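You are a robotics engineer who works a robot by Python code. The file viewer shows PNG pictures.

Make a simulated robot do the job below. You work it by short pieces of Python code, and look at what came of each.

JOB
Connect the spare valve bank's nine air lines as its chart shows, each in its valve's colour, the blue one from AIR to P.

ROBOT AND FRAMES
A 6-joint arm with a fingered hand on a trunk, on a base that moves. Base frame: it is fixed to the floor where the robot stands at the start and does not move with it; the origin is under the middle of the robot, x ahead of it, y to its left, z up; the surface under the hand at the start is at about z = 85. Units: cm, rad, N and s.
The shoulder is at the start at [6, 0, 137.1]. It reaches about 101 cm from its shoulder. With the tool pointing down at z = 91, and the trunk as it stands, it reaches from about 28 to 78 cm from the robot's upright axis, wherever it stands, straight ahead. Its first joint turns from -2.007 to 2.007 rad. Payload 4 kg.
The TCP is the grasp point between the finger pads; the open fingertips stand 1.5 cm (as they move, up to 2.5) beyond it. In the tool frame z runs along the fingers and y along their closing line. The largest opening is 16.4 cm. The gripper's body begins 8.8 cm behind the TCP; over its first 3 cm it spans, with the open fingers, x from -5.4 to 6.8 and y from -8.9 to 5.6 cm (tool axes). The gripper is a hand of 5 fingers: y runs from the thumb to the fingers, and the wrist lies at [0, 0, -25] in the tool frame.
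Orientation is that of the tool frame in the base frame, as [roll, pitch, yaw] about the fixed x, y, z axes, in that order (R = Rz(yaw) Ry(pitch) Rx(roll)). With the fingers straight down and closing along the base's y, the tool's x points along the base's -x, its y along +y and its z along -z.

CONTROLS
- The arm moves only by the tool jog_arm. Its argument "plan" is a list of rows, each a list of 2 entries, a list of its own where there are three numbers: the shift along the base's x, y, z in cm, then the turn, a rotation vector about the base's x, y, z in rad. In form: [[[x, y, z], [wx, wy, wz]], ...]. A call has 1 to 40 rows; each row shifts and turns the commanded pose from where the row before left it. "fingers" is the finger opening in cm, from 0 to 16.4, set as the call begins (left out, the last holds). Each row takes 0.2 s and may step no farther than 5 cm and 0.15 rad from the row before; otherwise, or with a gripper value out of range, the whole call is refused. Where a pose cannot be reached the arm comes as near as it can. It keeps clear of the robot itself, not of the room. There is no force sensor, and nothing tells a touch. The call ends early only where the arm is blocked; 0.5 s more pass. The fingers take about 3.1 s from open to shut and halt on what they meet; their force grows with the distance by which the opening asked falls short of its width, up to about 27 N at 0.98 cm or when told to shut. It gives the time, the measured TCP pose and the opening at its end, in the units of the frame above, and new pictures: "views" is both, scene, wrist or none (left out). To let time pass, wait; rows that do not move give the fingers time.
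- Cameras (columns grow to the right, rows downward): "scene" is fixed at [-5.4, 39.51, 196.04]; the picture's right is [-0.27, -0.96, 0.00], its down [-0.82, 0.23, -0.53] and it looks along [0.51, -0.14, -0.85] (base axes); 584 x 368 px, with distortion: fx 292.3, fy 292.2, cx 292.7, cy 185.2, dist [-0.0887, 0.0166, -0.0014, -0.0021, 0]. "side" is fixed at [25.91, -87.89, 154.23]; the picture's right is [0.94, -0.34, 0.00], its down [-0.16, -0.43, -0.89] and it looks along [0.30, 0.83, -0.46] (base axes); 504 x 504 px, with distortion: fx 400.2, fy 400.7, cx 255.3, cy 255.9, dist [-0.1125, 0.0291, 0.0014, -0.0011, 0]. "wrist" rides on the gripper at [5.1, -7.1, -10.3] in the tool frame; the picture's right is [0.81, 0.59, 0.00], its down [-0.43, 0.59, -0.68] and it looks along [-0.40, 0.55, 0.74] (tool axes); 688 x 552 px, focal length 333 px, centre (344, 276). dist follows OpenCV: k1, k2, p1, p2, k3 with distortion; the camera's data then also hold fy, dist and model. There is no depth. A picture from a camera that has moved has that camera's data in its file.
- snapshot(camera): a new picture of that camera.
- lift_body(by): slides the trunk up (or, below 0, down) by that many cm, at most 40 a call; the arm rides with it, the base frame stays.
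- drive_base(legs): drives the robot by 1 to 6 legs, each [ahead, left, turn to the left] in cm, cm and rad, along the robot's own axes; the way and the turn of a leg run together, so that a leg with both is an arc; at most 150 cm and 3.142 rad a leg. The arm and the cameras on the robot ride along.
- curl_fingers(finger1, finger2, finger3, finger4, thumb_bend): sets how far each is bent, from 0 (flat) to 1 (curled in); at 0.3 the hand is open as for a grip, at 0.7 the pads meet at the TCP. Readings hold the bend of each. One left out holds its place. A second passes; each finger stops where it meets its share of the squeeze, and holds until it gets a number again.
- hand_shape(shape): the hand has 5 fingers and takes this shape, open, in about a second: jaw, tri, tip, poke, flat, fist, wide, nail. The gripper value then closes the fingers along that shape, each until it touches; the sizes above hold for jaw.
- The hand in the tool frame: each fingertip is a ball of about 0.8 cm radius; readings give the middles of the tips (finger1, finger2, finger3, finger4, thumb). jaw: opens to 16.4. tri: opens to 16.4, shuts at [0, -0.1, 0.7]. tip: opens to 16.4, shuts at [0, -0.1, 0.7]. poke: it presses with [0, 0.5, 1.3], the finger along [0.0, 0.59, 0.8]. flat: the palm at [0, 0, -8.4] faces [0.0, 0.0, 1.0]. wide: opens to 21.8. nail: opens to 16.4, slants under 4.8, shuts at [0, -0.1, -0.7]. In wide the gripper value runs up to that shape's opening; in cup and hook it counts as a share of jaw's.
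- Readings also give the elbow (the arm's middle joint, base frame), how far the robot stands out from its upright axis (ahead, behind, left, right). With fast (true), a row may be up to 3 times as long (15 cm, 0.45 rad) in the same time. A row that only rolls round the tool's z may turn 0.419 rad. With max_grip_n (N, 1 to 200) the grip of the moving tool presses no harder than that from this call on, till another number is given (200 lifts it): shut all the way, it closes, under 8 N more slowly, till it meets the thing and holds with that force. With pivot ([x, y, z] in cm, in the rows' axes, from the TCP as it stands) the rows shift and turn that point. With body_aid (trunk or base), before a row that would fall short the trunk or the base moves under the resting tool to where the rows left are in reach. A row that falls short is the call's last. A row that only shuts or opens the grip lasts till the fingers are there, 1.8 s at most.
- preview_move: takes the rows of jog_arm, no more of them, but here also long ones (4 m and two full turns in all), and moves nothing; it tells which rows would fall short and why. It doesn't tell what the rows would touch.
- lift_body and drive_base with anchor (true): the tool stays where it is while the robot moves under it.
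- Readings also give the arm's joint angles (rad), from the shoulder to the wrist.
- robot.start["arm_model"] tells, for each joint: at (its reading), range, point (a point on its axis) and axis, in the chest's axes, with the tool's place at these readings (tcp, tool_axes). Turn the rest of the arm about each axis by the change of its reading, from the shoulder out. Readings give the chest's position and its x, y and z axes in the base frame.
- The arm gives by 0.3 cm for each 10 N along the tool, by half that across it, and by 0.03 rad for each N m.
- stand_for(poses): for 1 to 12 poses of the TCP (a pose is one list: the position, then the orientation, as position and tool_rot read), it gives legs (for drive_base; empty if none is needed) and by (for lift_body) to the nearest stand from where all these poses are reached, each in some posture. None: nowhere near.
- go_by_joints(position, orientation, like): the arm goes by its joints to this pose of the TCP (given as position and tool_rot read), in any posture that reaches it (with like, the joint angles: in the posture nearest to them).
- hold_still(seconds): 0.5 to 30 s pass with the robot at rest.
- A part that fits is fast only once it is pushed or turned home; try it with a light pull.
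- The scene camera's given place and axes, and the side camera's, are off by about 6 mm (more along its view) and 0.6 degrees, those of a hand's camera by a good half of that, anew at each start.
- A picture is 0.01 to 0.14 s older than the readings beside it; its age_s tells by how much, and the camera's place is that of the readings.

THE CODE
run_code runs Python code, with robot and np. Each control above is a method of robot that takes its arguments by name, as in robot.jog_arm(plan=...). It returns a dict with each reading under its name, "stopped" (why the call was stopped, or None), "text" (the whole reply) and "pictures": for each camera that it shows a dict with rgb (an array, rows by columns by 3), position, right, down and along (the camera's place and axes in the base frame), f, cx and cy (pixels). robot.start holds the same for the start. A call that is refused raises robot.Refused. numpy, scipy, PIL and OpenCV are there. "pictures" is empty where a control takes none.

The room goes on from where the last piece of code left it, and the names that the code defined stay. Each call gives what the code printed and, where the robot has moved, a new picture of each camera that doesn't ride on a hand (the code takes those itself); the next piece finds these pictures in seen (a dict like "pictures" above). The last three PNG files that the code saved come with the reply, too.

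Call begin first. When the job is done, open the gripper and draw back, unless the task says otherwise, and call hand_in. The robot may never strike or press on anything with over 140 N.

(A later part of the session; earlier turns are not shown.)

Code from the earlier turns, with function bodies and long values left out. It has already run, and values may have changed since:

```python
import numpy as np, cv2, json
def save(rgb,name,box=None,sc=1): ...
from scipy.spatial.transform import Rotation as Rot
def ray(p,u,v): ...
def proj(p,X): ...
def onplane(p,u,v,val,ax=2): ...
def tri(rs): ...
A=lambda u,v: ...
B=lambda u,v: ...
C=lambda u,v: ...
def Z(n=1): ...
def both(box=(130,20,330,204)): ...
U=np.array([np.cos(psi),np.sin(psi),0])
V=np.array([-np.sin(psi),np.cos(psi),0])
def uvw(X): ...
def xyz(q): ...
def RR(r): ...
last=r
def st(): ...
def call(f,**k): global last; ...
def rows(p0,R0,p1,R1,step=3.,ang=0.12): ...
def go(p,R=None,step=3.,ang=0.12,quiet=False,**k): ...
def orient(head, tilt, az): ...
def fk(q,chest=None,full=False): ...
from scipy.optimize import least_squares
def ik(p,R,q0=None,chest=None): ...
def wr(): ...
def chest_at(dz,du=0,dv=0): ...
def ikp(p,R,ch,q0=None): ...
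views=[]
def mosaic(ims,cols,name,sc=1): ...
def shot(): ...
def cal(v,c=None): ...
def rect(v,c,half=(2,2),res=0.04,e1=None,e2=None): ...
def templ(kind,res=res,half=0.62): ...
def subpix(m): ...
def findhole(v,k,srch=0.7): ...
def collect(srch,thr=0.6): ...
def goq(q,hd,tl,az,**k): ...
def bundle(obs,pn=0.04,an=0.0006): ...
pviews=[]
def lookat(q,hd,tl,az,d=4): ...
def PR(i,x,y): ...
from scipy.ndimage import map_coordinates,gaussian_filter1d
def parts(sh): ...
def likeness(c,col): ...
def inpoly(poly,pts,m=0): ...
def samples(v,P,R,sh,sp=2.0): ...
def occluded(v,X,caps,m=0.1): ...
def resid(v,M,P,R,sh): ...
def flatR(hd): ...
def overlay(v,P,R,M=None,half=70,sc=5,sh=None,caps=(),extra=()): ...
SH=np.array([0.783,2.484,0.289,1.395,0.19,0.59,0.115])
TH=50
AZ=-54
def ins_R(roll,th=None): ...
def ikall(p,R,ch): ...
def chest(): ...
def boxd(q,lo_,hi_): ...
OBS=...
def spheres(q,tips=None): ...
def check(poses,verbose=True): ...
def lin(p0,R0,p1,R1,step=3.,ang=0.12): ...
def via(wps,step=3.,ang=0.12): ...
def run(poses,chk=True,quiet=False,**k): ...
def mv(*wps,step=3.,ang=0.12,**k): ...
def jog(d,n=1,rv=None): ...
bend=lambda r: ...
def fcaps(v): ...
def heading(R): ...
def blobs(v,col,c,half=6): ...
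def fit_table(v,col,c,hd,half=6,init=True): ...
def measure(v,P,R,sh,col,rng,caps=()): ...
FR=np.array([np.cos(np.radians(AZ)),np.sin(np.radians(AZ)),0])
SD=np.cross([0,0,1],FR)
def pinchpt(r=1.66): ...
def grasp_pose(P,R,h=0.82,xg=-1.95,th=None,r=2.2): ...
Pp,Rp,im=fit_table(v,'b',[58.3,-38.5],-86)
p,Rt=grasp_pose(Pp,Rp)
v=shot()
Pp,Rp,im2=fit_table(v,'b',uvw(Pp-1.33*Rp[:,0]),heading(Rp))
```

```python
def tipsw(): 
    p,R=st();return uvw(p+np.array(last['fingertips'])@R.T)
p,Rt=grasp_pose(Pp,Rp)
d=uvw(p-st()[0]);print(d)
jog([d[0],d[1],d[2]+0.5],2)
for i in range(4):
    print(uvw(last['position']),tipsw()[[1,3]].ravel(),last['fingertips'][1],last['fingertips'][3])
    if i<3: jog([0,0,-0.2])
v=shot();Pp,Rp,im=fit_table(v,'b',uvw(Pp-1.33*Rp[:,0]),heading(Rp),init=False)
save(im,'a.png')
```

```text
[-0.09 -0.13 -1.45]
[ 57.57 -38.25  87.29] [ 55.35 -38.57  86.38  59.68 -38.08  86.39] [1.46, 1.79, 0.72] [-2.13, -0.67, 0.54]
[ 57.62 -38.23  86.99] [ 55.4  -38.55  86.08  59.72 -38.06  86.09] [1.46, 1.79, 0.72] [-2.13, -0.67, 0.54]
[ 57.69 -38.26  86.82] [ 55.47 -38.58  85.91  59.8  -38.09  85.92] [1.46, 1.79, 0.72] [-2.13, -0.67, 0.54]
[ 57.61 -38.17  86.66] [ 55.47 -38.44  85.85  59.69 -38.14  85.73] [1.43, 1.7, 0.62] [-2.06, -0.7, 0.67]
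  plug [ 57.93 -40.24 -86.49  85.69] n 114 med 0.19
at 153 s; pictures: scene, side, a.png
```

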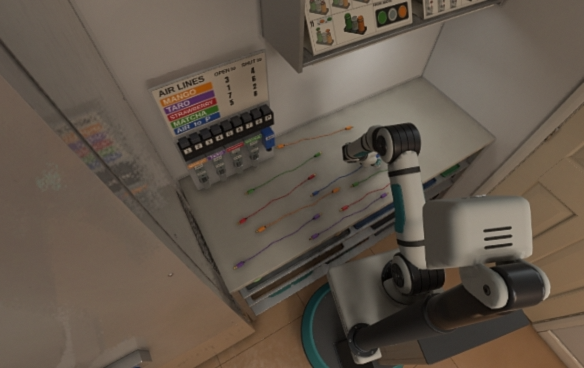

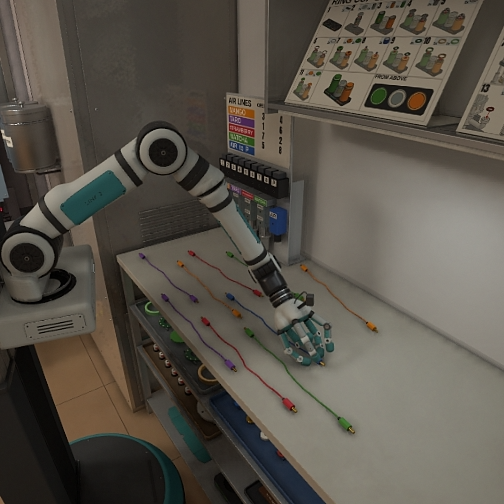

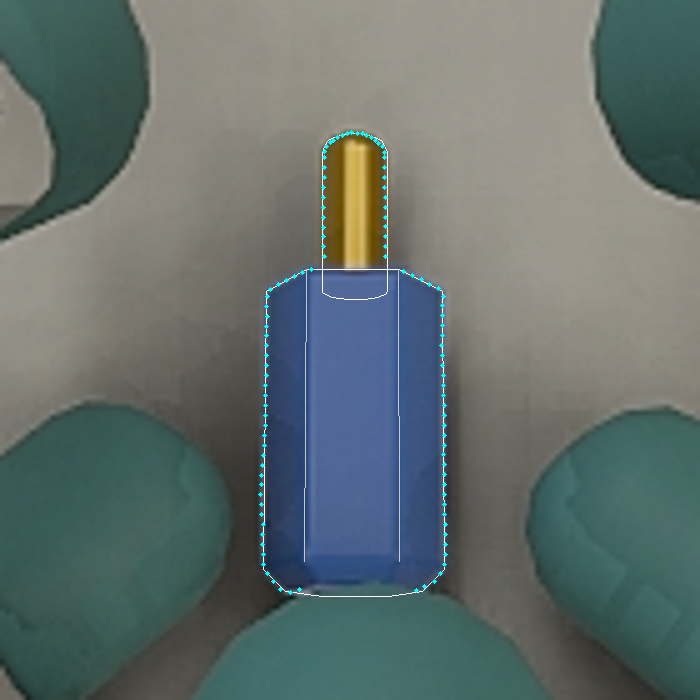

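```python
def fit_hand(v,col,G,free=(0.15,0.15),rngs=(6,4,3,2.5,2),extra=()):
    # G=(Pt,Rt): plug pose in the tool frame (guess); returns refined
    v=cal(v);caps=fcaps(v);P0=v['P']+v['R']@G[0];R0=v['R']@G[1];x=np.zeros(6)
    def pose(x):
        R=R0@Rot.from_rotvec(x[3:]).as_matrix();return P0+R0@(x[:3]+[-1.9,0,0])+R[:,0]*1.9,R
    for rng in rngs:
        M=measure(v,*pose(x),SH,col,rng,caps)
        o=least_squares(lambda x:np.r_[resid(v,M,*pose(x),SH)/0.25,x[:2]/0.5,x[2]/free[0],x[3]/0.3,x[4]/free[1],x[5]/0.3],x,loss='soft_l1');x=o.x
    P,R=pose(x);G2=(v['R'].T@(P-v['P']),v['R'].T@R)
    print('  inhand d',x[:3],np.degrees(x[3:]),'n',len(M),'med %.2f'%(np.median(abs(o.fun))*.25),'sd',np.sqrt(np.diag(np.linalg.inv(o.jac.T@o.jac)))[[2,4]]*[1,57])
    return G2,overlay(v,P,R,M,extra=extra)
G0=(v['R'].T@(Pp-v['P']),v['R'].T@Rp)
call('curl_fingers',finger2=0.75,finger4=0.75);call('hold_still',seconds=1);print(last['bend'],last['fingertips'],tipsw()[[1,3]].ravel())
v=shot();G1,im1=fit_hand(v,'b',G0)
jog([0,0,3],4)
v=shot();G2,im2=fit_hand(v,'b',G1);print(last['bend'],last['fingertips'])
mosaic([im1,im2],2,'a.png')
```

```text
[0.54, 0.64, 1.0, 0.64, 0.54] [[3.9, -1.27, 0.67], [1.26, 1.25, 0.94], [1.36, -1.7, -4.62], [-1.58, -0.74, 0.89], [0.04, -4.1, 0.6]] [ 55.91 -38.8   85.91  59.36 -38.5   85.9 ]
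  inhand d [ 0.13 -0.08  0.1 ] [ 1.87  1.66 -0.2 ] n 107 med 0.18 sd [0.03 0.52]
  inhand d [ 0.04 -0.2  -1.05] [28.16 19.88 -5.33] n 79 med 0.22 sd [0.05 0.49]
[0.54, 0.63, 1.0, 0.63, 0.54] [[3.9, -1.27, 0.67], [1.17, 1.45, 1.03], [1.36, -1.7, -4.62], [-1.7, -0.86, 1.0], [0.04, -4.1, 0.6]]
at 158 s; pictures: scene, side, a.png
```

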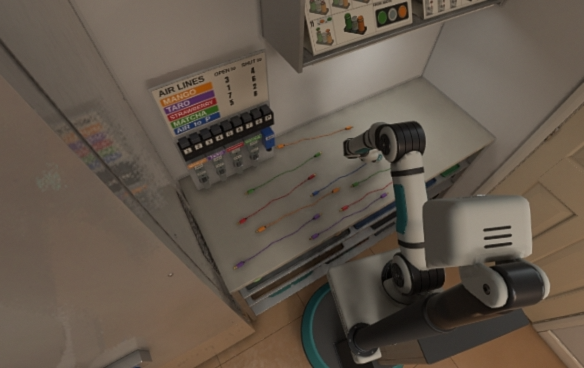

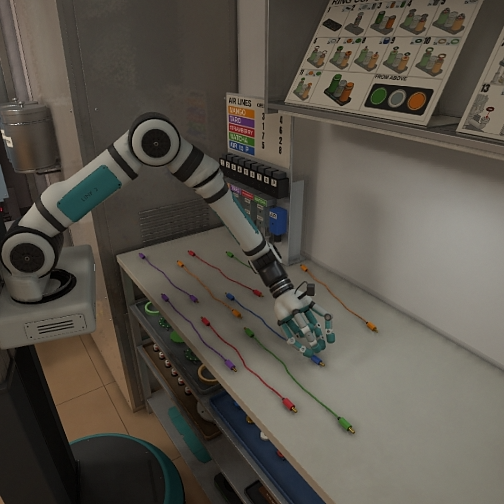

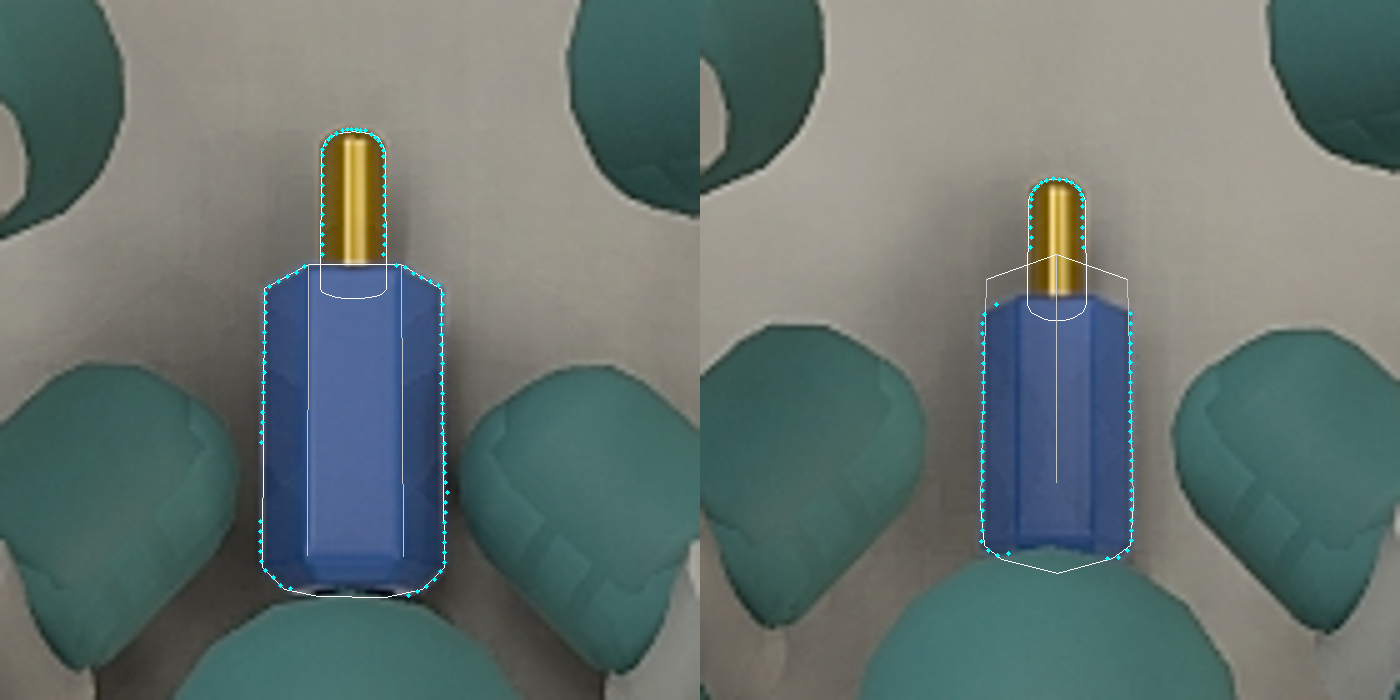

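```python
ims=[]
for b in (0.6,0.65,0.68,0.75,0.6):
    call('curl_fingers',finger2=b,finger4=b);print(b,last['bend'],last['fingertips'][1:4]);call('hold_still',seconds=1);print(b,last['bend'],last['fingertips'][1:4])
    ims.append(wr()['rgb'][150:500,170:520])
mosaic(ims,3,'a.png',1.6)
```

```text
0.6 [0.54, 0.6, 1.0, 0.6, 0.54] [[1.65, 2.22, 0.71], [1.36, -1.7, -4.62], [-2.71, -0.9, 0.71]]
0.6 [0.54, 0.6, 1.0, 0.6, 0.54] [[1.65, 2.22, 0.71], [1.36, -1.7, -4.62], [-2.71, -0.9, 0.71]]
0.65 [0.54, 0.64, 1.0, 0.65, 0.54] [[1.1, 1.48, 0.75], [1.36, -1.7, -4.62], [-1.82, -0.56, 0.77]]
0.65 [0.54, 0.64, 1.0, 0.65, 0.54] [[1.1, 1.48, 0.75], [1.36, -1.7, -4.62], [-1.82, -0.56, 0.77]]
0.68 [0.54, 0.68, 1.0, 0.68, 0.54] [[0.74, 1.02, 0.65], [1.36, -1.7, -4.62], [-1.06, -0.35, 0.62]]
0.68 [0.54, 0.68, 1.0, 0.68, 0.54] [[0.74, 1.02, 0.65], [1.36, -1.7, -4.62], [-1.06, -0.35, 0.62]]
0.75 [0.54, 0.72, 1.0, 0.72, 0.54] [[0.45, 0.37, 0.31], [1.36, -1.7, -4.62], [-0.51, -0.3, 0.36]]
0.75 [0.54, 0.72, 1.0, 0.72, 0.54] [[0.45, 0.37, 0.31], [1.36, -1.7, -4.62], [-0.51, -0.3, 0.36]]
0.6 [0.54, 0.61, 1.0, 0.61, 0.54] [[1.48, 2.14, 0.51], [1.36, -1.7, -4.62], [-2.45, -0.84, 0.6]]
0.6 [0.54, 0.6, 1.0, 0.6, 0.54] [[1.51, 2.36, 0.65], [1.36, -1.7, -4.62], [-2.63, -0.78, 0.63]]
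at 168 s; pictures: scene, side, a.png
```

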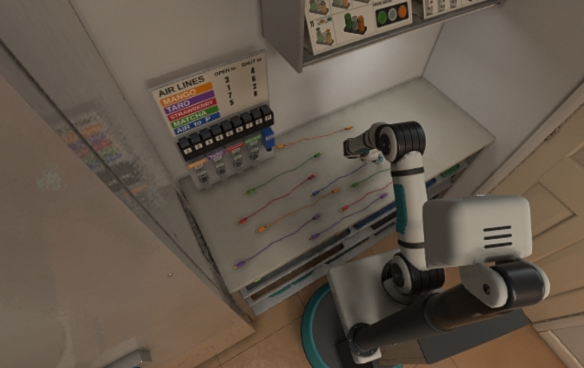

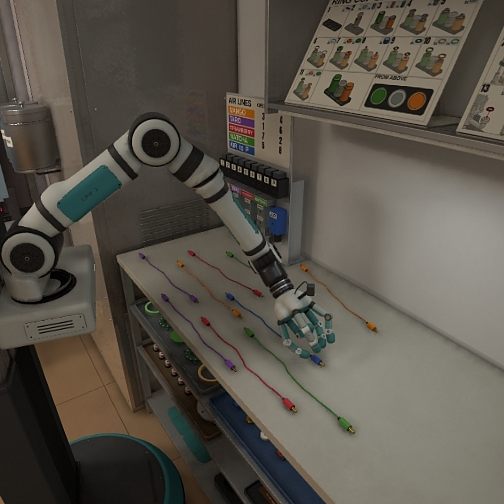

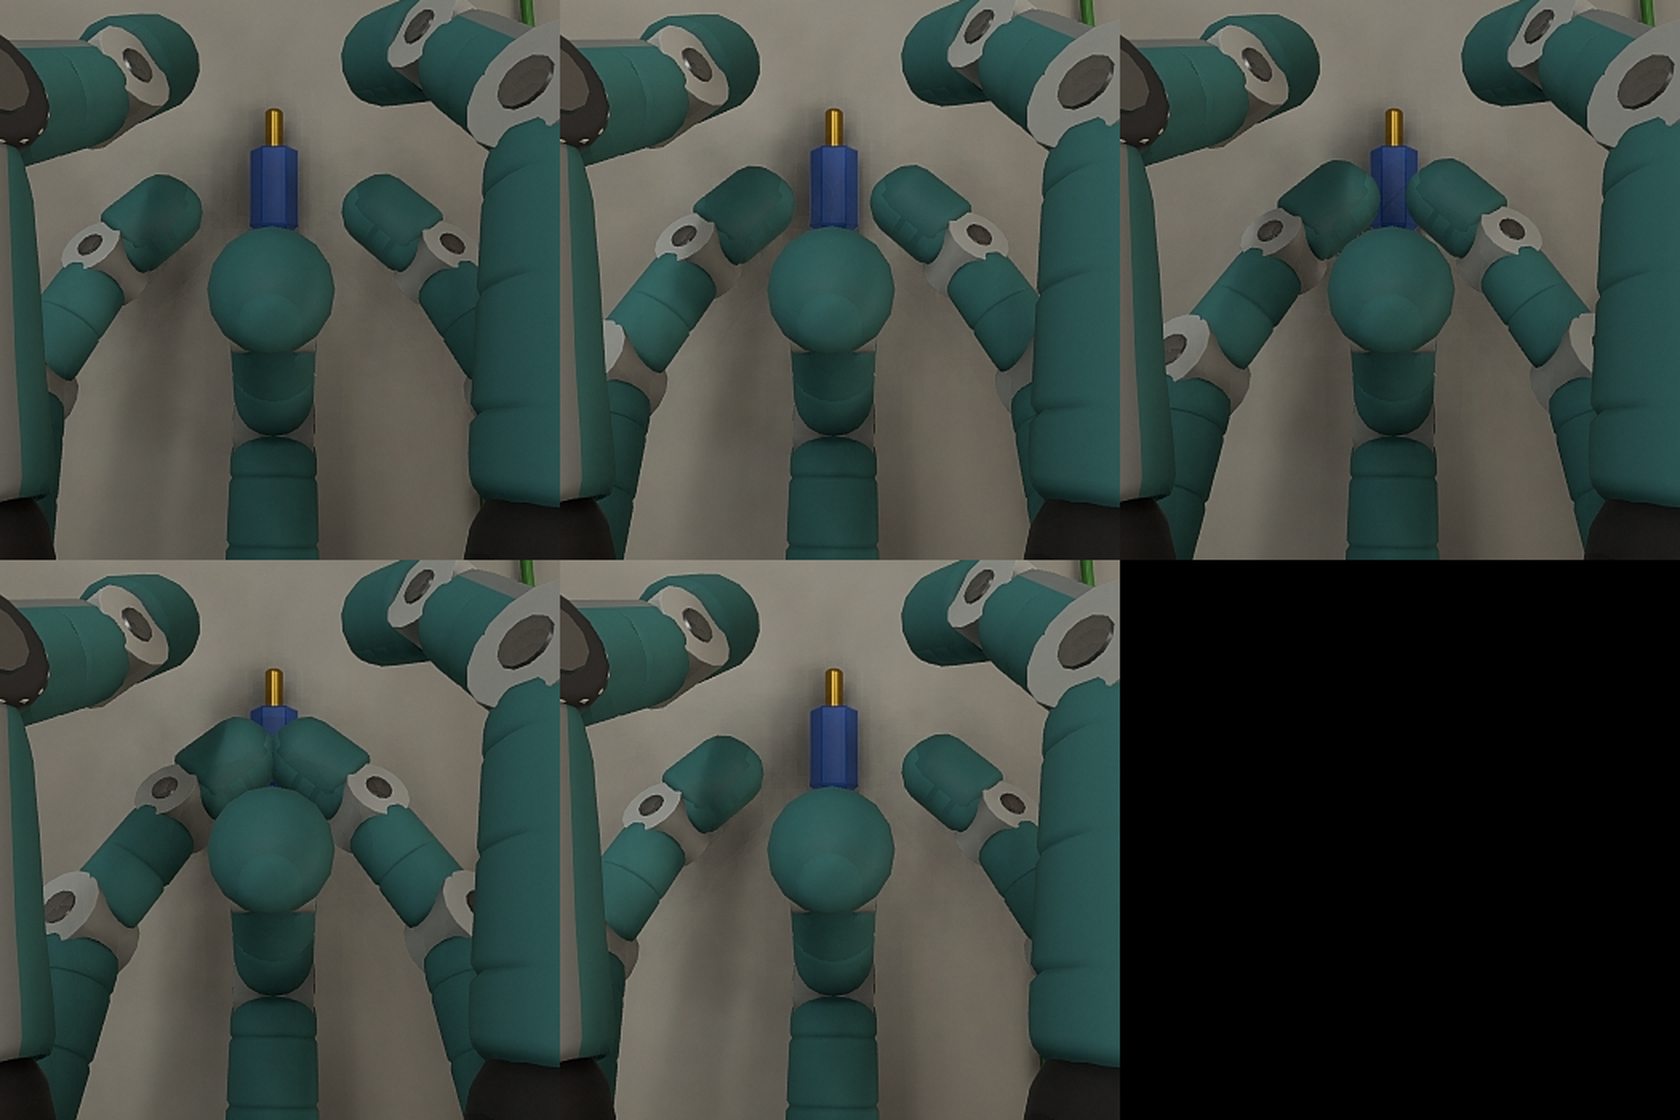

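```python
call('curl_fingers',finger2=bend(2.05),finger4=bend(2.05));print(last['fingertips'][1:4])
def pinch_now():
    p,R=st();t=np.array(last['fingertips']);return p+R@((t[1]+t[3])/2)
def center(col,Pp,Rp,h,xg=-1.95):
    v=shot();Pp,Rp,im=fit_table(v,col,uvw(Pp-1.33*Rp[:,0]),heading(Rp),init=False)
    tgt=Pp+Rp[:,0]*(xg-0.08);tgt[2]=85+h
    d=tgt-(v['P']+v['R']@pinchpt(2.0));print('  corr',uvw(d));return Pp,Rp,im,uvw(d)
Pp,Rp,im,d=center('b',Pp,Rp,1.6);jog(d,2)
Pp,Rp,im,d=center('b',Pp,Rp,0.9);jog(d,2)
Pp,Rp,im,d=center('b',Pp,Rp,0.9);print(tipsw()[[1,3]].ravel())
v=shot();G0=(v['R'].T@(Pp-v['P']),v['R'].T@Rp)
call('curl_fingers',finger2=0.7,finger4=0.7);call('hold_still',seconds=1);print(last['bend'],last['fingertips'],tipsw()[[1,3]].ravel())
v=shot();G1,im1=fit_hand(v,'b',G0)
jog([0,0,3],4)
v=shot();G2,im2=fit_hand(v,'b',G1);print(last['bend'],last['fingertips'])
mosaic([im,im1,im2],3,'a.png',0.9)
```

```text
[[1.22, 1.61, 0.74], [1.36, -1.7, -4.62], [-1.87, -0.6, 0.79]]
  plug [ 57.69 -40.36 -86.47  85.59] n 96 med 0.09
  corr [-0.1  -0.11 -2.12]
  plug [ 57.72 -40.37 -86.63  85.73] n 105 med 0.19
  corr [ 0.02  0.14 -0.81]
  plug [ 57.74 -40.4  -86.59  85.68] n 113 med 0.14
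  corr [-0.16 -0.05 -0.04]
[ 55.85 -38.5   85.94  59.64 -38.27  85.88]
[0.54, 0.66, 1.0, 0.67, 0.54] [[3.9, -1.27, 0.67], [0.83, 1.02, 0.96], [1.36, -1.7, -4.62], [-1.1, -0.45, 0.94], [0.06, -4.1, 0.66]] [ 56.42 -38.67  86.05  58.84 -38.53  86.1 ]
  inhand d [ 0.31  0.24 -0.04] [ 0.73  0.75 -0.32] n 74 med 0.17 sd [0.04 0.62]
  inhand d [-0.2  -0.32 -0.66] [ 0.63 -1.38 -0.52] n 65 med 0.12 sd [0.06 0.63]
[0.54, 0.67, 1.0, 0.68, 0.54] [[3.9, -1.27, 0.67], [0.59, 1.09, 0.89], [1.36, -1.7, -4.62], [-0.93, -0.18, 0.75], [0.06, -4.1, 0.66]]
at 176 s; pictures: scene, side, a.png
```

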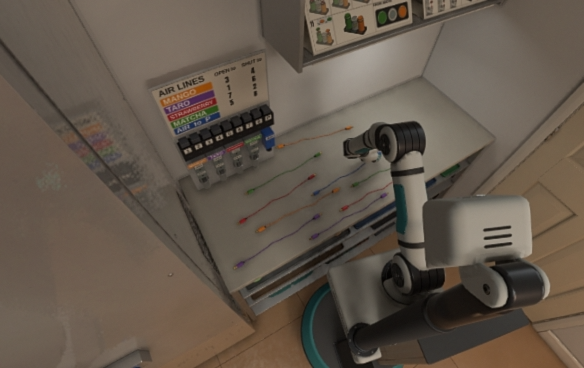

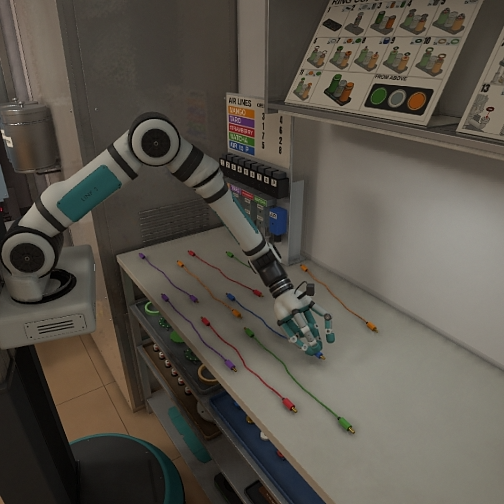

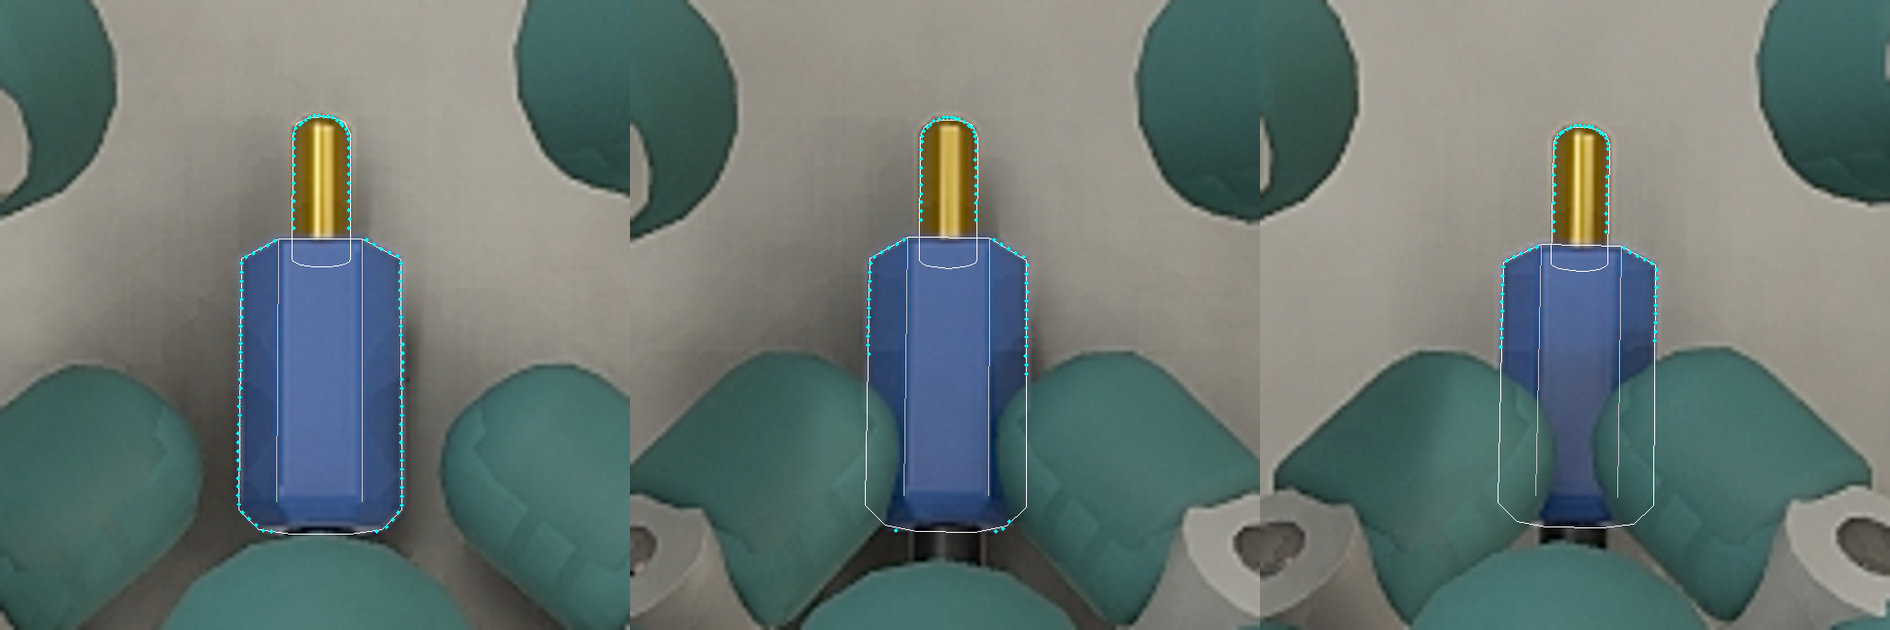

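```python
def rel(G):
    # plug pose relative to pinch: plug-frame coords of both tip centres, and angle tool z vs. plug axis
    t=np.array(last['fingertips'])[[1,3]];loc=(t-G[0])@G[1]
    up=FR*np.sin(np.radians(TH))-np.array([0,0,np.cos(np.radians(TH))])
    a=G[1][:,0];upv=np.cross(np.cross(a,up),a);upv/=np.linalg.norm(upv);sdv=np.cross(upv,a)
    d=t-G[0]
    print('   tips along',d@a,'side',d@sdv,'above',d@upv,'pitch %.1f yaw %.1f'%(np.degrees(np.arcsin(a@up)),np.degrees(np.arcsin(a@SD))),'bend',last['bend'])
rel(G2)
call('hold_still',seconds=5);v=shot();G3,im3=fit_hand(v,'b',G2);rel(G3)
ims=[im3]
jog([0,0,-2.4],4)
for i in range(3):
    v=shot();G3,im=fit_hand(v,'b',G3);rel(G3);print(tipsw()[[1,3],2],uvw(v['P']+v['R']@G3[0]));ims.append(im)
    if i<2: jog([0,0,-0.4],2)
mosaic(ims,4,'a.png',0.7)
```

```text
tips along [-1.95 -2.01] side [-0.9   1.08] above [0.9  1.09] pitch 0.4 yaw 1.1 bend [0.54, 0.67, 1.0, 0.68, 0.54]
  inhand d [ 0.01 -0.   -0.02] [-1.13 -0.26  0.  ] n 64 med 0.13 sd [0.06 0.63]
   tips along [-1.95 -2.01] side [-0.9   1.08] above [0.92 1.11] pitch 0.7 yaw 1.2 bend [0.54, 0.67, 1.0, 0.68, 0.54]
  inhand d [ 0.16 -0.02  0.22] [ 0.13  1.01 -0.43] n 67 med 0.13 sd [0.06 0.62]
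   tips along [-2.  -2.2] side [-0.71  1.1 ] above [0.84 0.89] pitch -0.4 yaw 1.6 bend [0.54, 0.67, 1.0, 0.69, 0.54]
[86.41 86.46] [ 57.53 -40.65  85.57]
  inhand d [0.1  0.02 0.15] [0.26 0.4  0.27] n 67 med 0.14 sd [0.06 0.64]
   tips along [-2.01 -2.23] side [-0.84  1.03] above [0.91 0.88] pitch -0.7 yaw 1.3 bend [0.54, 0.68, 1.0, 0.69, 0.54]
[86.5  86.48] [ 57.55 -40.6   85.58]
  inhand d [-0.    0.    0.02] [ 0.01 -0.49  0.08] n 64 med 0.13 sd [0.06 0.6 ]
   tips along [-1.96 -2.04] side [-0.85  1.1 ] above [1.09 1.19] pitch -0.3 yaw 1.2 bend [0.54, 0.68, 1.0, 0.7, 0.54]
[86.5  86.62] [ 57.68 -40.56  85.41]
at 186 s; pictures: scene, side, a.png
```

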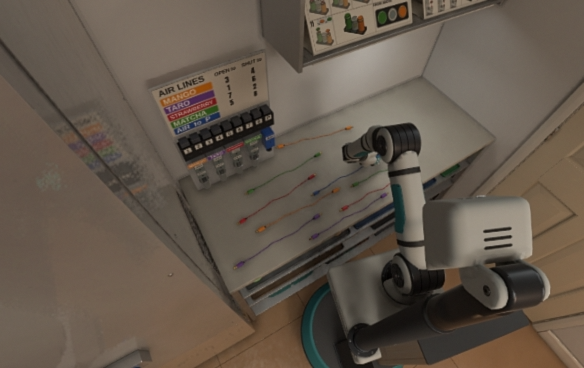

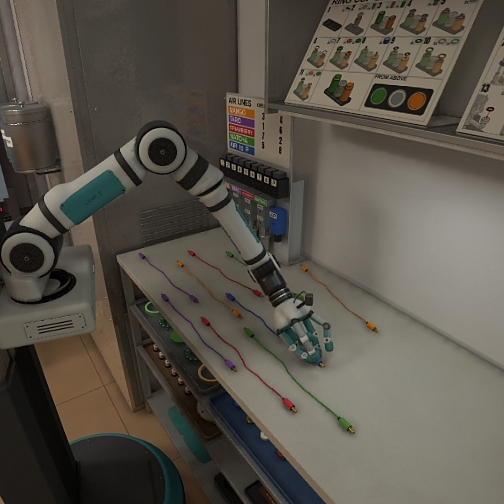

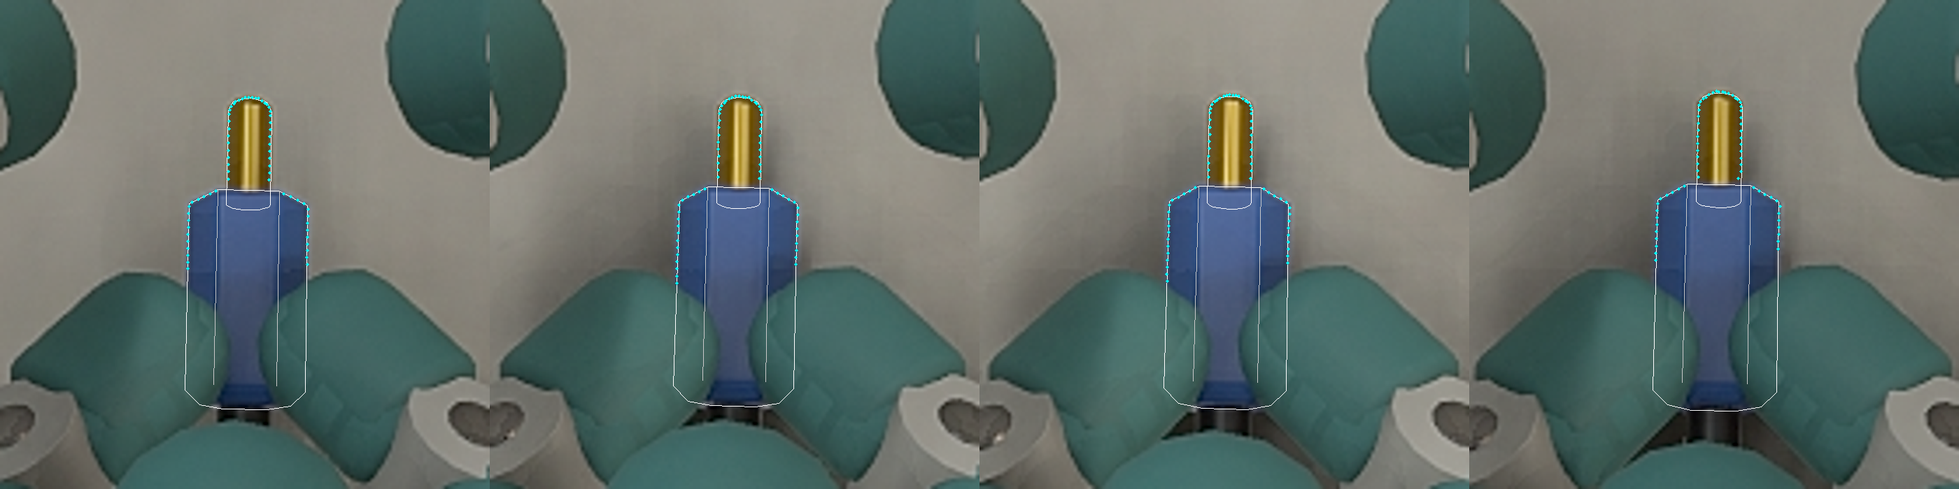

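```python
jog([0,0,0.8],2)
call('curl_fingers',finger2=bend(2.05),finger4=bend(2.05))
v=shot();Pp,Rp,im=fit_table(v,'b',[57.7,-39.2],-86.5)
Pp,Rp,im,d=center('b',Pp,Rp,1.2);jog(d,2)
Pp,Rp,im,d=center('b',Pp,Rp,0.86);jog(d,2)
Pp,Rp,im,d=center('b',Pp,Rp,0.86);print(tipsw()[[1,3]].ravel())
v=shot();G=(v['R'].T@(Pp-v['P']),v['R'].T@Rp);rel(G);ims=[]
for b in (0.655,0.665,0.675):
    call('curl_fingers',finger2=b,finger4=b)
    v=shot();G,im=fit_hand(v,'b',G);rel(G);ims.append(im);print(tipsw()[[1,3],2],uvw(v['P']+v['R']@G[0]),last['fingertips'][1],last['fingertips'][3])
jog([0,0,2],4)
v=shot();G,im=fit_hand(v,'b',G);rel(G);ims.append(im)
mosaic(ims,4,'a.png',0.7)
```

```text
plug [ 57.55 -40.62 -87.58  85.65] n 108 med 0.19
  plug [ 57.55 -40.63 -87.58  85.64] n 108 med 0.17
  corr [-0.22 -0.23 -0.24]
  plug [ 57.52 -40.55 -87.62  85.73] n 111 med 0.17
  corr [-0.03  0.08 -0.27]
  plug [ 57.59 -40.56 -87.5   85.72] n 114 med 0.16
  corr [ 0.05 -0.06  0.07]
[ 55.49 -38.57  85.78  59.33 -38.27  85.87]
   tips along [-2.08 -2.22] side [-2.    1.84] above [0.07 0.15] pitch -0.0 yaw 1.1 bend [0.54, 0.64, 1.0, 0.64, 0.54]
  inhand d [-0.01  0.    0.1 ] [-2.6   1.63  0.07] n 110 med 0.17 sd [0.04 0.59]
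   tips along [-2.07 -2.08] side [-1.87  1.7 ] above [0.07 0.15] pitch -1.7 yaw 1.1 bend [0.54, 0.65, 1.0, 0.65, 0.54]
[85.88 85.96] [ 57.59 -40.55  85.75] [1.15, 1.52, 0.61] [-1.68, -0.66, 0.61]
  inhand d [ 0.03 -0.11 -0.04] [ 1.15 -0.23  1.47] n 90 med 0.15 sd [0.03 0.56]
   tips along [-2.09 -2.12] side [-1.43  1.64] above [0.13 0.13] pitch -1.5 yaw -0.4 bend [0.54, 0.66, 1.0, 0.66, 0.54]
[85.9  85.91] [ 57.52 -40.58  85.72] [0.92, 1.29, 0.64] [-1.58, -0.49, 0.6]
  inhand d [-0.09 -0.07  0.03] [-1.35 -0.1  -0.86] n 83 med 0.20 sd [0.05 0.7 ]
   tips along [-2.1  -2.07] side [-1.27  1.5 ] above [0.21 0.17] pitch -1.4 yaw 0.5 bend [0.54, 0.67, 1.0, 0.68, 0.54]
[85.99 85.96] [ 57.4  -40.51  85.73] [0.85, 1.23, 0.48] [-1.39, -0.4, 0.54]
  inhand d [ 0.22  0.   -2.51] [ 3.57 -1.47  0.35] n 77 med 0.22 sd [0.07 0.75]
   tips along [-2.   -2.01] side [-1.    1.59] above [2.69 2.66] pitch 0.1 yaw 0.1 bend [0.54, 0.67, 1.0, 0.67, 0.54]
at 199 s; pictures: scene, side, a.png
```

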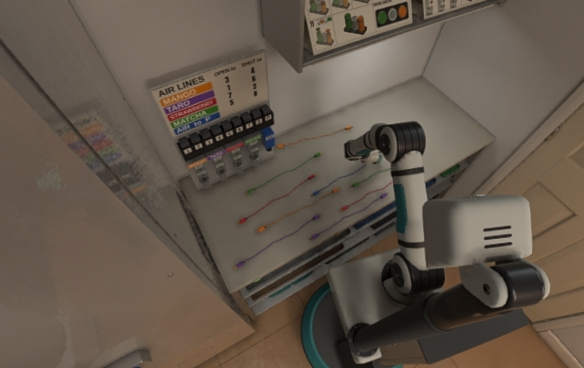

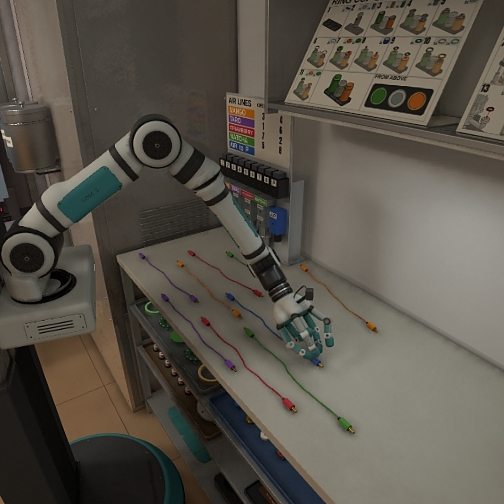

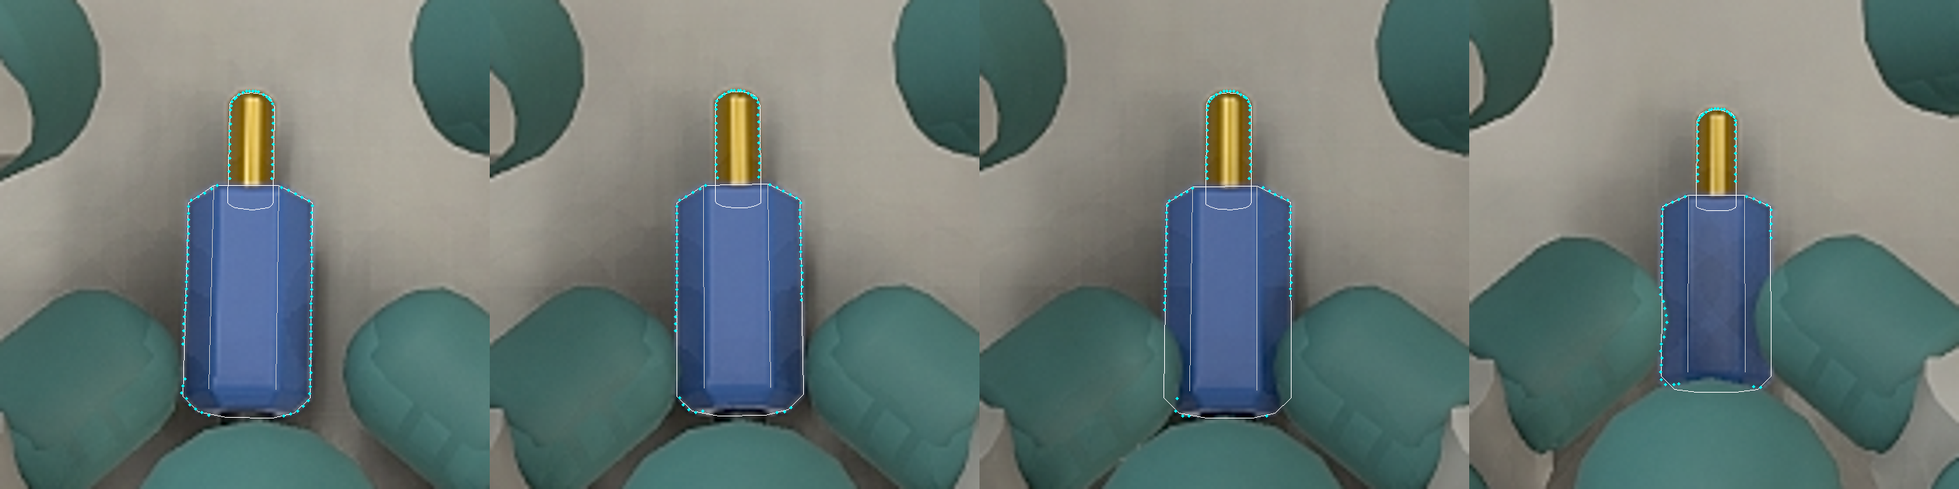

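```python
def attempt(col,c,hd,h,bs,grip,press=0,lifts=(0.3,0.3,1.5),r0=1.95,xg=-1.95):
    call('curl_fingers',finger2=bend(2.2),finger4=bend(2.2));call('curl_fingers',finger2=bend(r0),finger4=bend(r0))
    call('jog_arm',plan=Z(1),max_grip_n=grip)
    v=shot();Pp,Rp,im=fit_table(v,col,c,hd)
    Pp,Rp,im,d=center(col,Pp,Rp,1.5,xg);jog(d,2)
    Pp,Rp,im,d=center(col,Pp,Rp,h,xg);jog(d,2)
    v=shot();Pp,Rp,im=fit_table(v,col,uvw(Pp-1.33*Rp[:,0]),heading(Rp),init=False)
    G=(v['R'].T@(Pp-v['P']),v['R'].T@Rp);rel(G);ims=[]
    def look(G):
        v=shot();G,im=fit_hand(v,col,G);rel(G);ims.append(im);print('      h',tipsw()[[1,3],2]-85,'plug z %.2f'%(v['P']+v['R']@G[0])[2],last['fingertips'][1],last['fingertips'][3]);return G
    for b in bs:
        call('curl_fingers',finger2=b,finger4=b);G=look(G)
    if press: jog([0,0,-press]);G=look(G)
    for l in lifts:
        jog([0,0,l],2);G=look(G)
    mosaic(ims,min(len(ims),5),'a.png',0.55)
    return G
G=attempt('b',[57.4,-39.2],-87,0.86,[0.67,0.72],8)
```

```text
plug [ 57.23 -40.62 -86.97  85.54] n 99 med 0.15
  plug [ 57.23 -40.63 -86.98  85.5 ] n 98 med 0.14
  corr [-0.23 -0.14 -1.41]
  plug [ 57.25 -40.44 -87.04  85.76] n 109 med 0.17
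  corr [ 0.08  0.09 -0.69]
  plug [ 57.22 -40.48 -87.16  85.72] n 114 med 0.18
   tips along [-2.01 -1.94] side [-1.9  1.9] above [0.13 0.17] pitch -0.0 yaw 0.7 bend [0.54, 0.64, 1.0, 0.64, 0.54]
  inhand d [ 0.04 -0.12  0.08] [4.08 0.99 3.55] n 82 med 0.16 sd [0.03 0.53]
   tips along [-2.   -1.91] side [-1.38  1.41] above [0.24 0.32] pitch -0.9 yaw -2.9 bend [0.54, 0.66, 1.0, 0.68, 0.54]
      h [1.01 1.1 ] plug z 85.74 [0.95, 1.17, 0.67] [-1.29, -0.5, 0.58]
  inhand d [ 0.09  0.01 -0.04] [ 1.05 -0.03 -2.35] n 84 med 0.14 sd [0.03 0.52]
   tips along [-2.01 -1.98] side [-1.49  1.37] above [0.13 0.29] pitch -1.1 yaw -0.5 bend [0.54, 0.66, 1.0, 0.67, 0.54]
      h [0.89 1.06] plug z 85.73 [0.97, 1.3, 0.78] [-1.28, -0.48, 0.68]
  inhand d [-0.17 -0.12 -0.01] [-1.03  0.78  0.15] n 80 med 0.15 sd [0.03 0.56]
   tips along [-1.85 -1.82] side [-1.37  1.49] above [0.16 0.31] pitch -1.8 yaw -0.7 bend [0.54, 0.66, 1.0, 0.67, 0.54]
      h [1.13 1.3 ] plug z 85.92 [0.97, 1.3, 0.78] [-1.28, -0.48, 0.68]
  inhand d [ 0.19 -0.03  0.06] [ 1.46 -0.28 -0.15] n 84 med 0.18 sd [0.04 0.56]
   tips along [-2.03 -2.01] side [-1.34  1.53] above [0.1  0.25] pitch -1.6 yaw -0.6 bend [0.54, 0.66, 1.0, 0.67, 0.54]
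      h [1.41 1.57] plug z 86.26 [0.97, 1.3, 0.78] [-1.28, -0.48, 0.68]
  inhand d [-0.09  0.15 -0.11] [-1.28 -1.43  0.25] n 83 med 0.18 sd [0.04 0.61]
   tips along [-1.95 -1.91] side [-1.5   1.37] above [0.19 0.35] pitch -0.1 yaw -0.7 bend [0.54, 0.66, 1.0, 0.67, 0.54]
      h [2.97 3.13] plug z 87.77 [0.97, 1.3, 0.78] [-1.28, -0.48, 0.68]
at 212 s; pictures: scene, side, a.png
```

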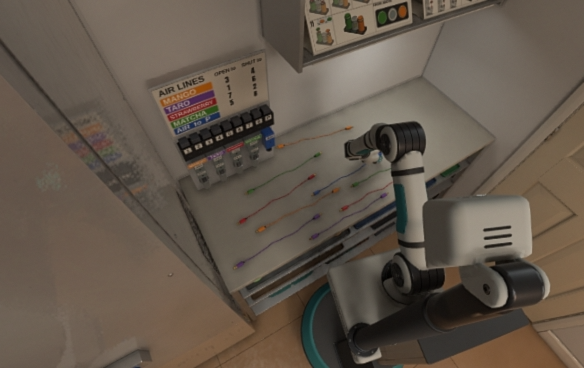

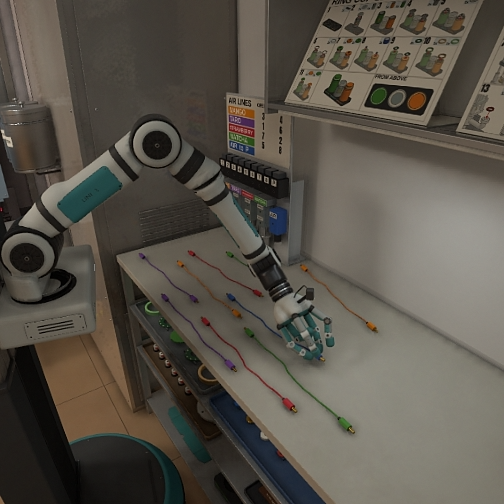

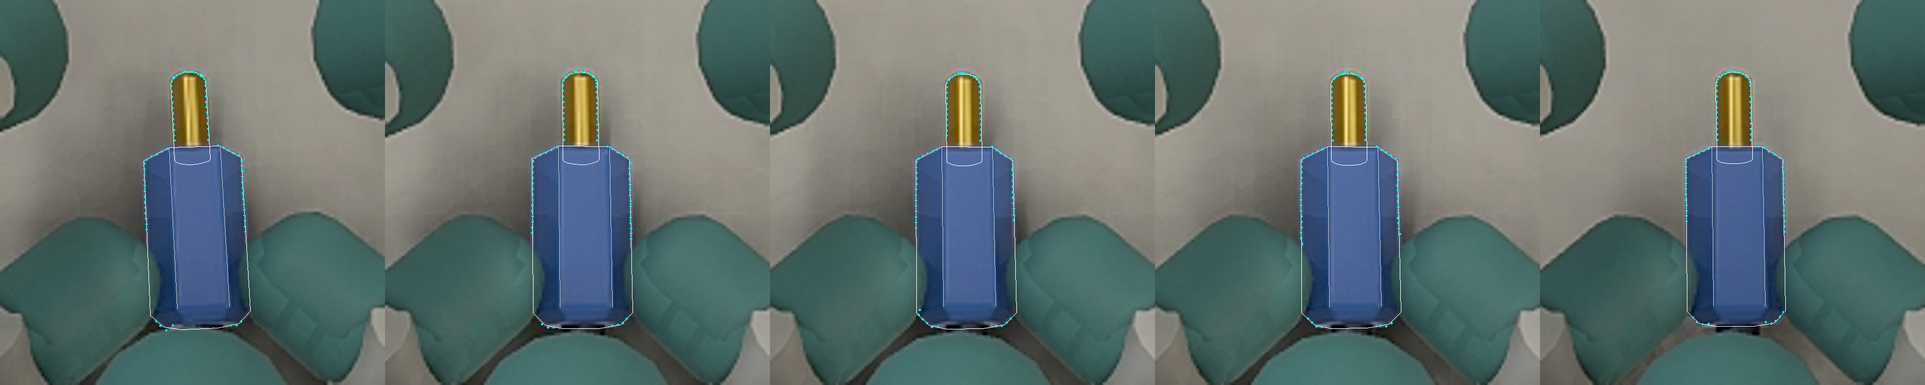

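```python
allv=[v for v in views[6:]+pviews]
tc=np.array([v['R'].T@(v['position']-v['P']) for v in allv]);print(tc.mean(0),tc.std(0))
Rc=Rot.from_matrix([v['R'].T@np.stack([v['right'],v['down'],v['along']],1) for v in allv]);Rm=Rc.mean();print((Rc*Rm.inv()).as_rotvec().std(0)*1000)
HE_t=tc.mean(0);HE_R=Rm.as_matrix()
def shot(wait=0.5):
    if wait: r=call('hold_still',seconds=wait)
    p=dict(robot.snapshot(camera='wrist')['pictures']['wrist'])
    P,R=st()
    M=np.stack([p['right'],p['down'],p['along']],1);R2=M@HE_R.T;P2=p['position']-R2@HE_t
    R=Rot.from_matrix([R,R2]).mean().as_matrix();P=(P+P2)/2;M=R@HE_R
    p.update(P=P,R=R,position=P+R@HE_t,right=M[:,0],down=M[:,1],along=M[:,2],q=last['joint angles'],tips=np.array(last['fingertips']),bend=last['bend'])
    return p
ims=[]
for g in (8,8,12,16,20):
    call('jog_arm',plan=Z(1),max_grip_n=g);call('curl_fingers',finger2=0.72,finger4=0.72)
    v=shot();G,im=fit_hand(v,'b',G);print(g);rel(G);ims.append(im)
    if ((np.array(last['fingertips'])[1]-G[0])@G[1])[2]>0.55: break
mosaic(ims,5,'a.png',0.55)
```

```text
[  5.13  -7.08 -10.29] [0.08 0.07 0.1 ]
[1.64 1.41 1.48]
  inhand d [ 0.34 -0.18 -2.1 ] [-2.34  0.68 -1.54] n 60 med 0.16 sd [0.08 0.77]
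8
   tips along [-2.28 -2.21] side [-1.13  1.13] above [2.37 2.44] pitch -0.9 yaw 0.8 bend [0.54, 0.68, 1.0, 0.68, 0.54]
at 213 s; pictures: scene, side, a.png
```

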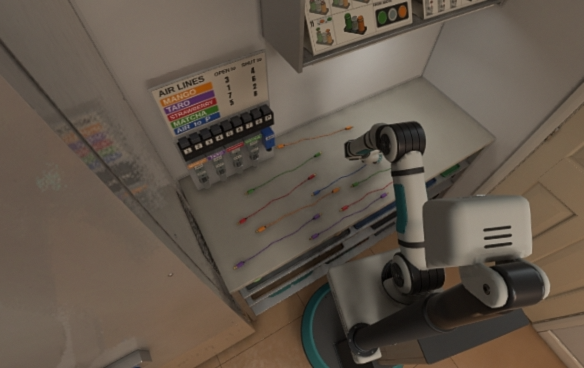

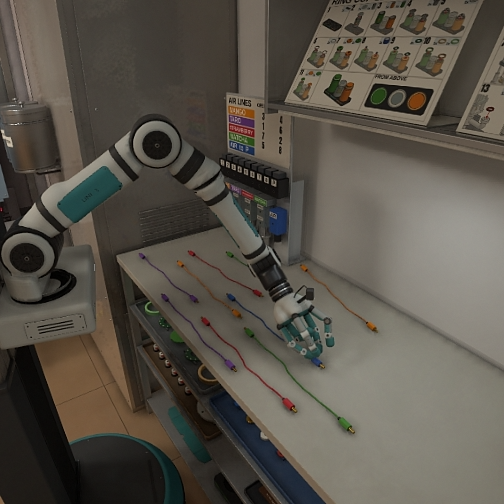

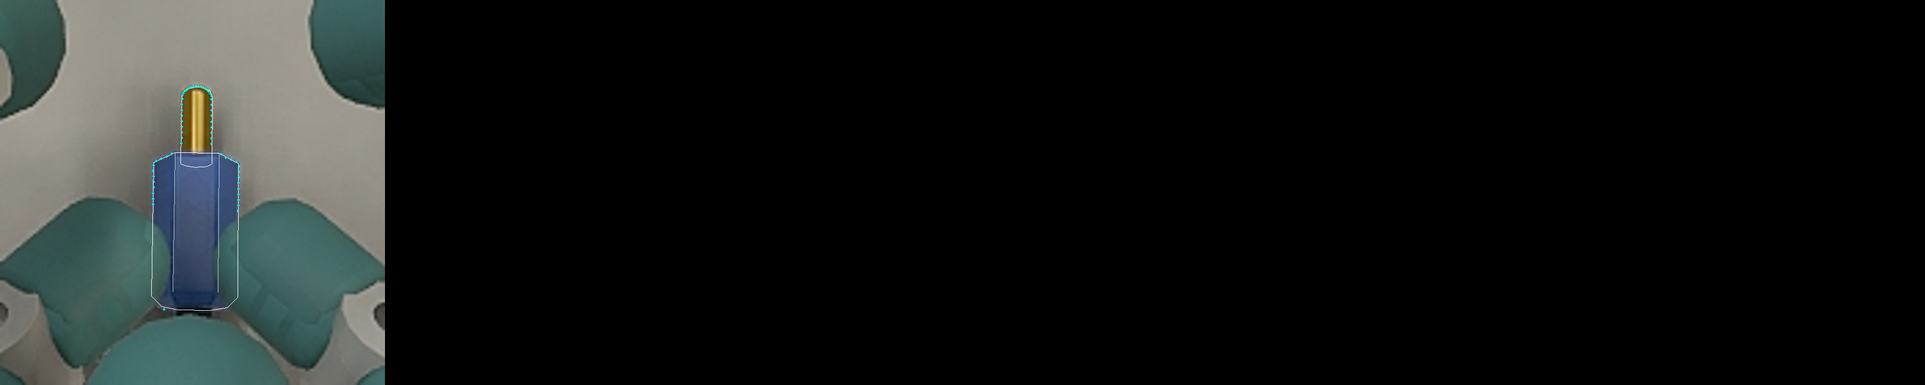

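```python
G=attempt('b',[57.3,-39.3],-87,0.85,[0.72],8,lifts=(0.8,))
ims=[]
for g in (8,12,16):
    call('jog_arm',plan=Z(4),max_grip_n=g)
    v=shot();G,im=fit_hand(v,'b',G);print(g);rel(G);ims.append(im)
call('curl_fingers',finger1=bend(2.6),thumb_bend=bend(2.6));v=shot();G,im=fit_hand(v,'b',G);rel(G);ims.append(im)
call('curl_fingers',finger1=bend(1.9),thumb_bend=bend(1.9));v=shot();G,im=fit_hand(v,'b',G);rel(G);ims.append(im)
mosaic(ims,5,'b.png',0.55);print(last['fingertips'])
```

```text
plug [ 57.33 -40.95 -87.63  85.67] n 98 med 0.13
  plug [ 57.33 -40.95 -87.64  85.66] n 98 med 0.14
  corr [-0.03 -0.39 -1.46]
  plug [ 57.34 -40.93 -87.61  85.68] n 109 med 0.20
  corr [ 0.11  0.04 -0.71]
  plug [ 57.33 -40.99 -87.6   85.72] n 114 med 0.17
   tips along [-2.16 -2.27] side [-1.87  1.95] above [0.22 0.23] pitch -0.1 yaw 1.2 bend [0.54, 0.64, 1.0, 0.64, 0.54]
  inhand d [ 0.08 -0.16  0.04] [ 0.44  1.03 -1.38] n 84 med 0.15 sd [0.03 0.59]
   tips along [-2.03 -2.13] side [-1.36  1.42] above [0.17 0.18] pitch -1.1 yaw 2.6 bend [0.54, 0.65, 1.0, 0.67, 0.54]
      h [0.98 1.01] plug z 85.72 [0.99, 1.31, 0.71] [-1.24, -0.35, 0.72]
  inhand d [ 0.08 -0.04 -0.2 ] [-0.72  0.27 -0.72] n 81 med 0.16 sd [0.04 0.55]
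   tips along [-2.1  -2.23] side [-1.32  1.4 ] above [0.37 0.55] pitch -1.4 yaw 3.3 bend [0.54, 0.65, 1.0, 0.68, 0.54]
      h [1.63 1.83] plug z 86.22 [0.99, 1.31, 0.71] [-1.12, -0.42, 0.61]
  inhand d [-0.  0.  0.] [-0.14 -0.1  -0.02] n 81 med 0.14 sd [0.04 0.55]
8
   tips along [-2.09 -2.23] side [-1.32  1.4 ] above [0.36 0.55] pitch -1.2 yaw 3.4 bend [0.54, 0.65, 1.0, 0.68, 0.54]
  inhand d [ 0.07 -0.01 -0.66] [ 1.9  -0.52 -0.46] n 69 med 0.16 sd [0.06 0.65]
12
   tips along [-2.19 -2.25] side [-1.24  1.08] above [0.91 1.27] pitch -0.7 yaw 3.8 bend [0.54, 0.66, 1.0, 0.7, 0.54]
  inhand d [ 0.    0.   -0.01] [-1.   -0.3  -0.05] n 68 med 0.17 sd [0.06 0.66]
16
   tips along [-2.19 -2.25] side [-1.24  1.08] above [0.92 1.28] pitch -0.4 yaw 3.9 bend [0.54, 0.66, 1.0, 0.7, 0.54]
  inhand d [-0.01  0.   -0.03] [-4.4  -0.73 -0.22] n 54 med 0.11 sd [0.07 0.79]
   tips along [-2.16 -2.23] side [-1.25  1.07] above [0.95 1.32] pitch 0.3 yaw 4.1 bend [0.61, 0.66, 1.0, 0.7, 0.61]
  inhand d [ 0.02  0.06 -0.15] [-9.99 -2.47 -1.24] n 37 med 0.22 sd [0.09 1.23]
   tips along [-2.11 -2.19] side [-1.3   1.02] above [1.12 1.49] pitch 2.9 yaw 4.9 bend [0.65, 0.66, 1.0, 0.7, 0.65]
[[1.7, -0.63, 0.7], [0.87, 1.37, 0.75], [1.36, -1.7, -4.62], [-0.81, -0.27, 0.59], [-0.07, -1.8, 0.74]]
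at 230 s; pictures: scene, side, a.png, b.png
```

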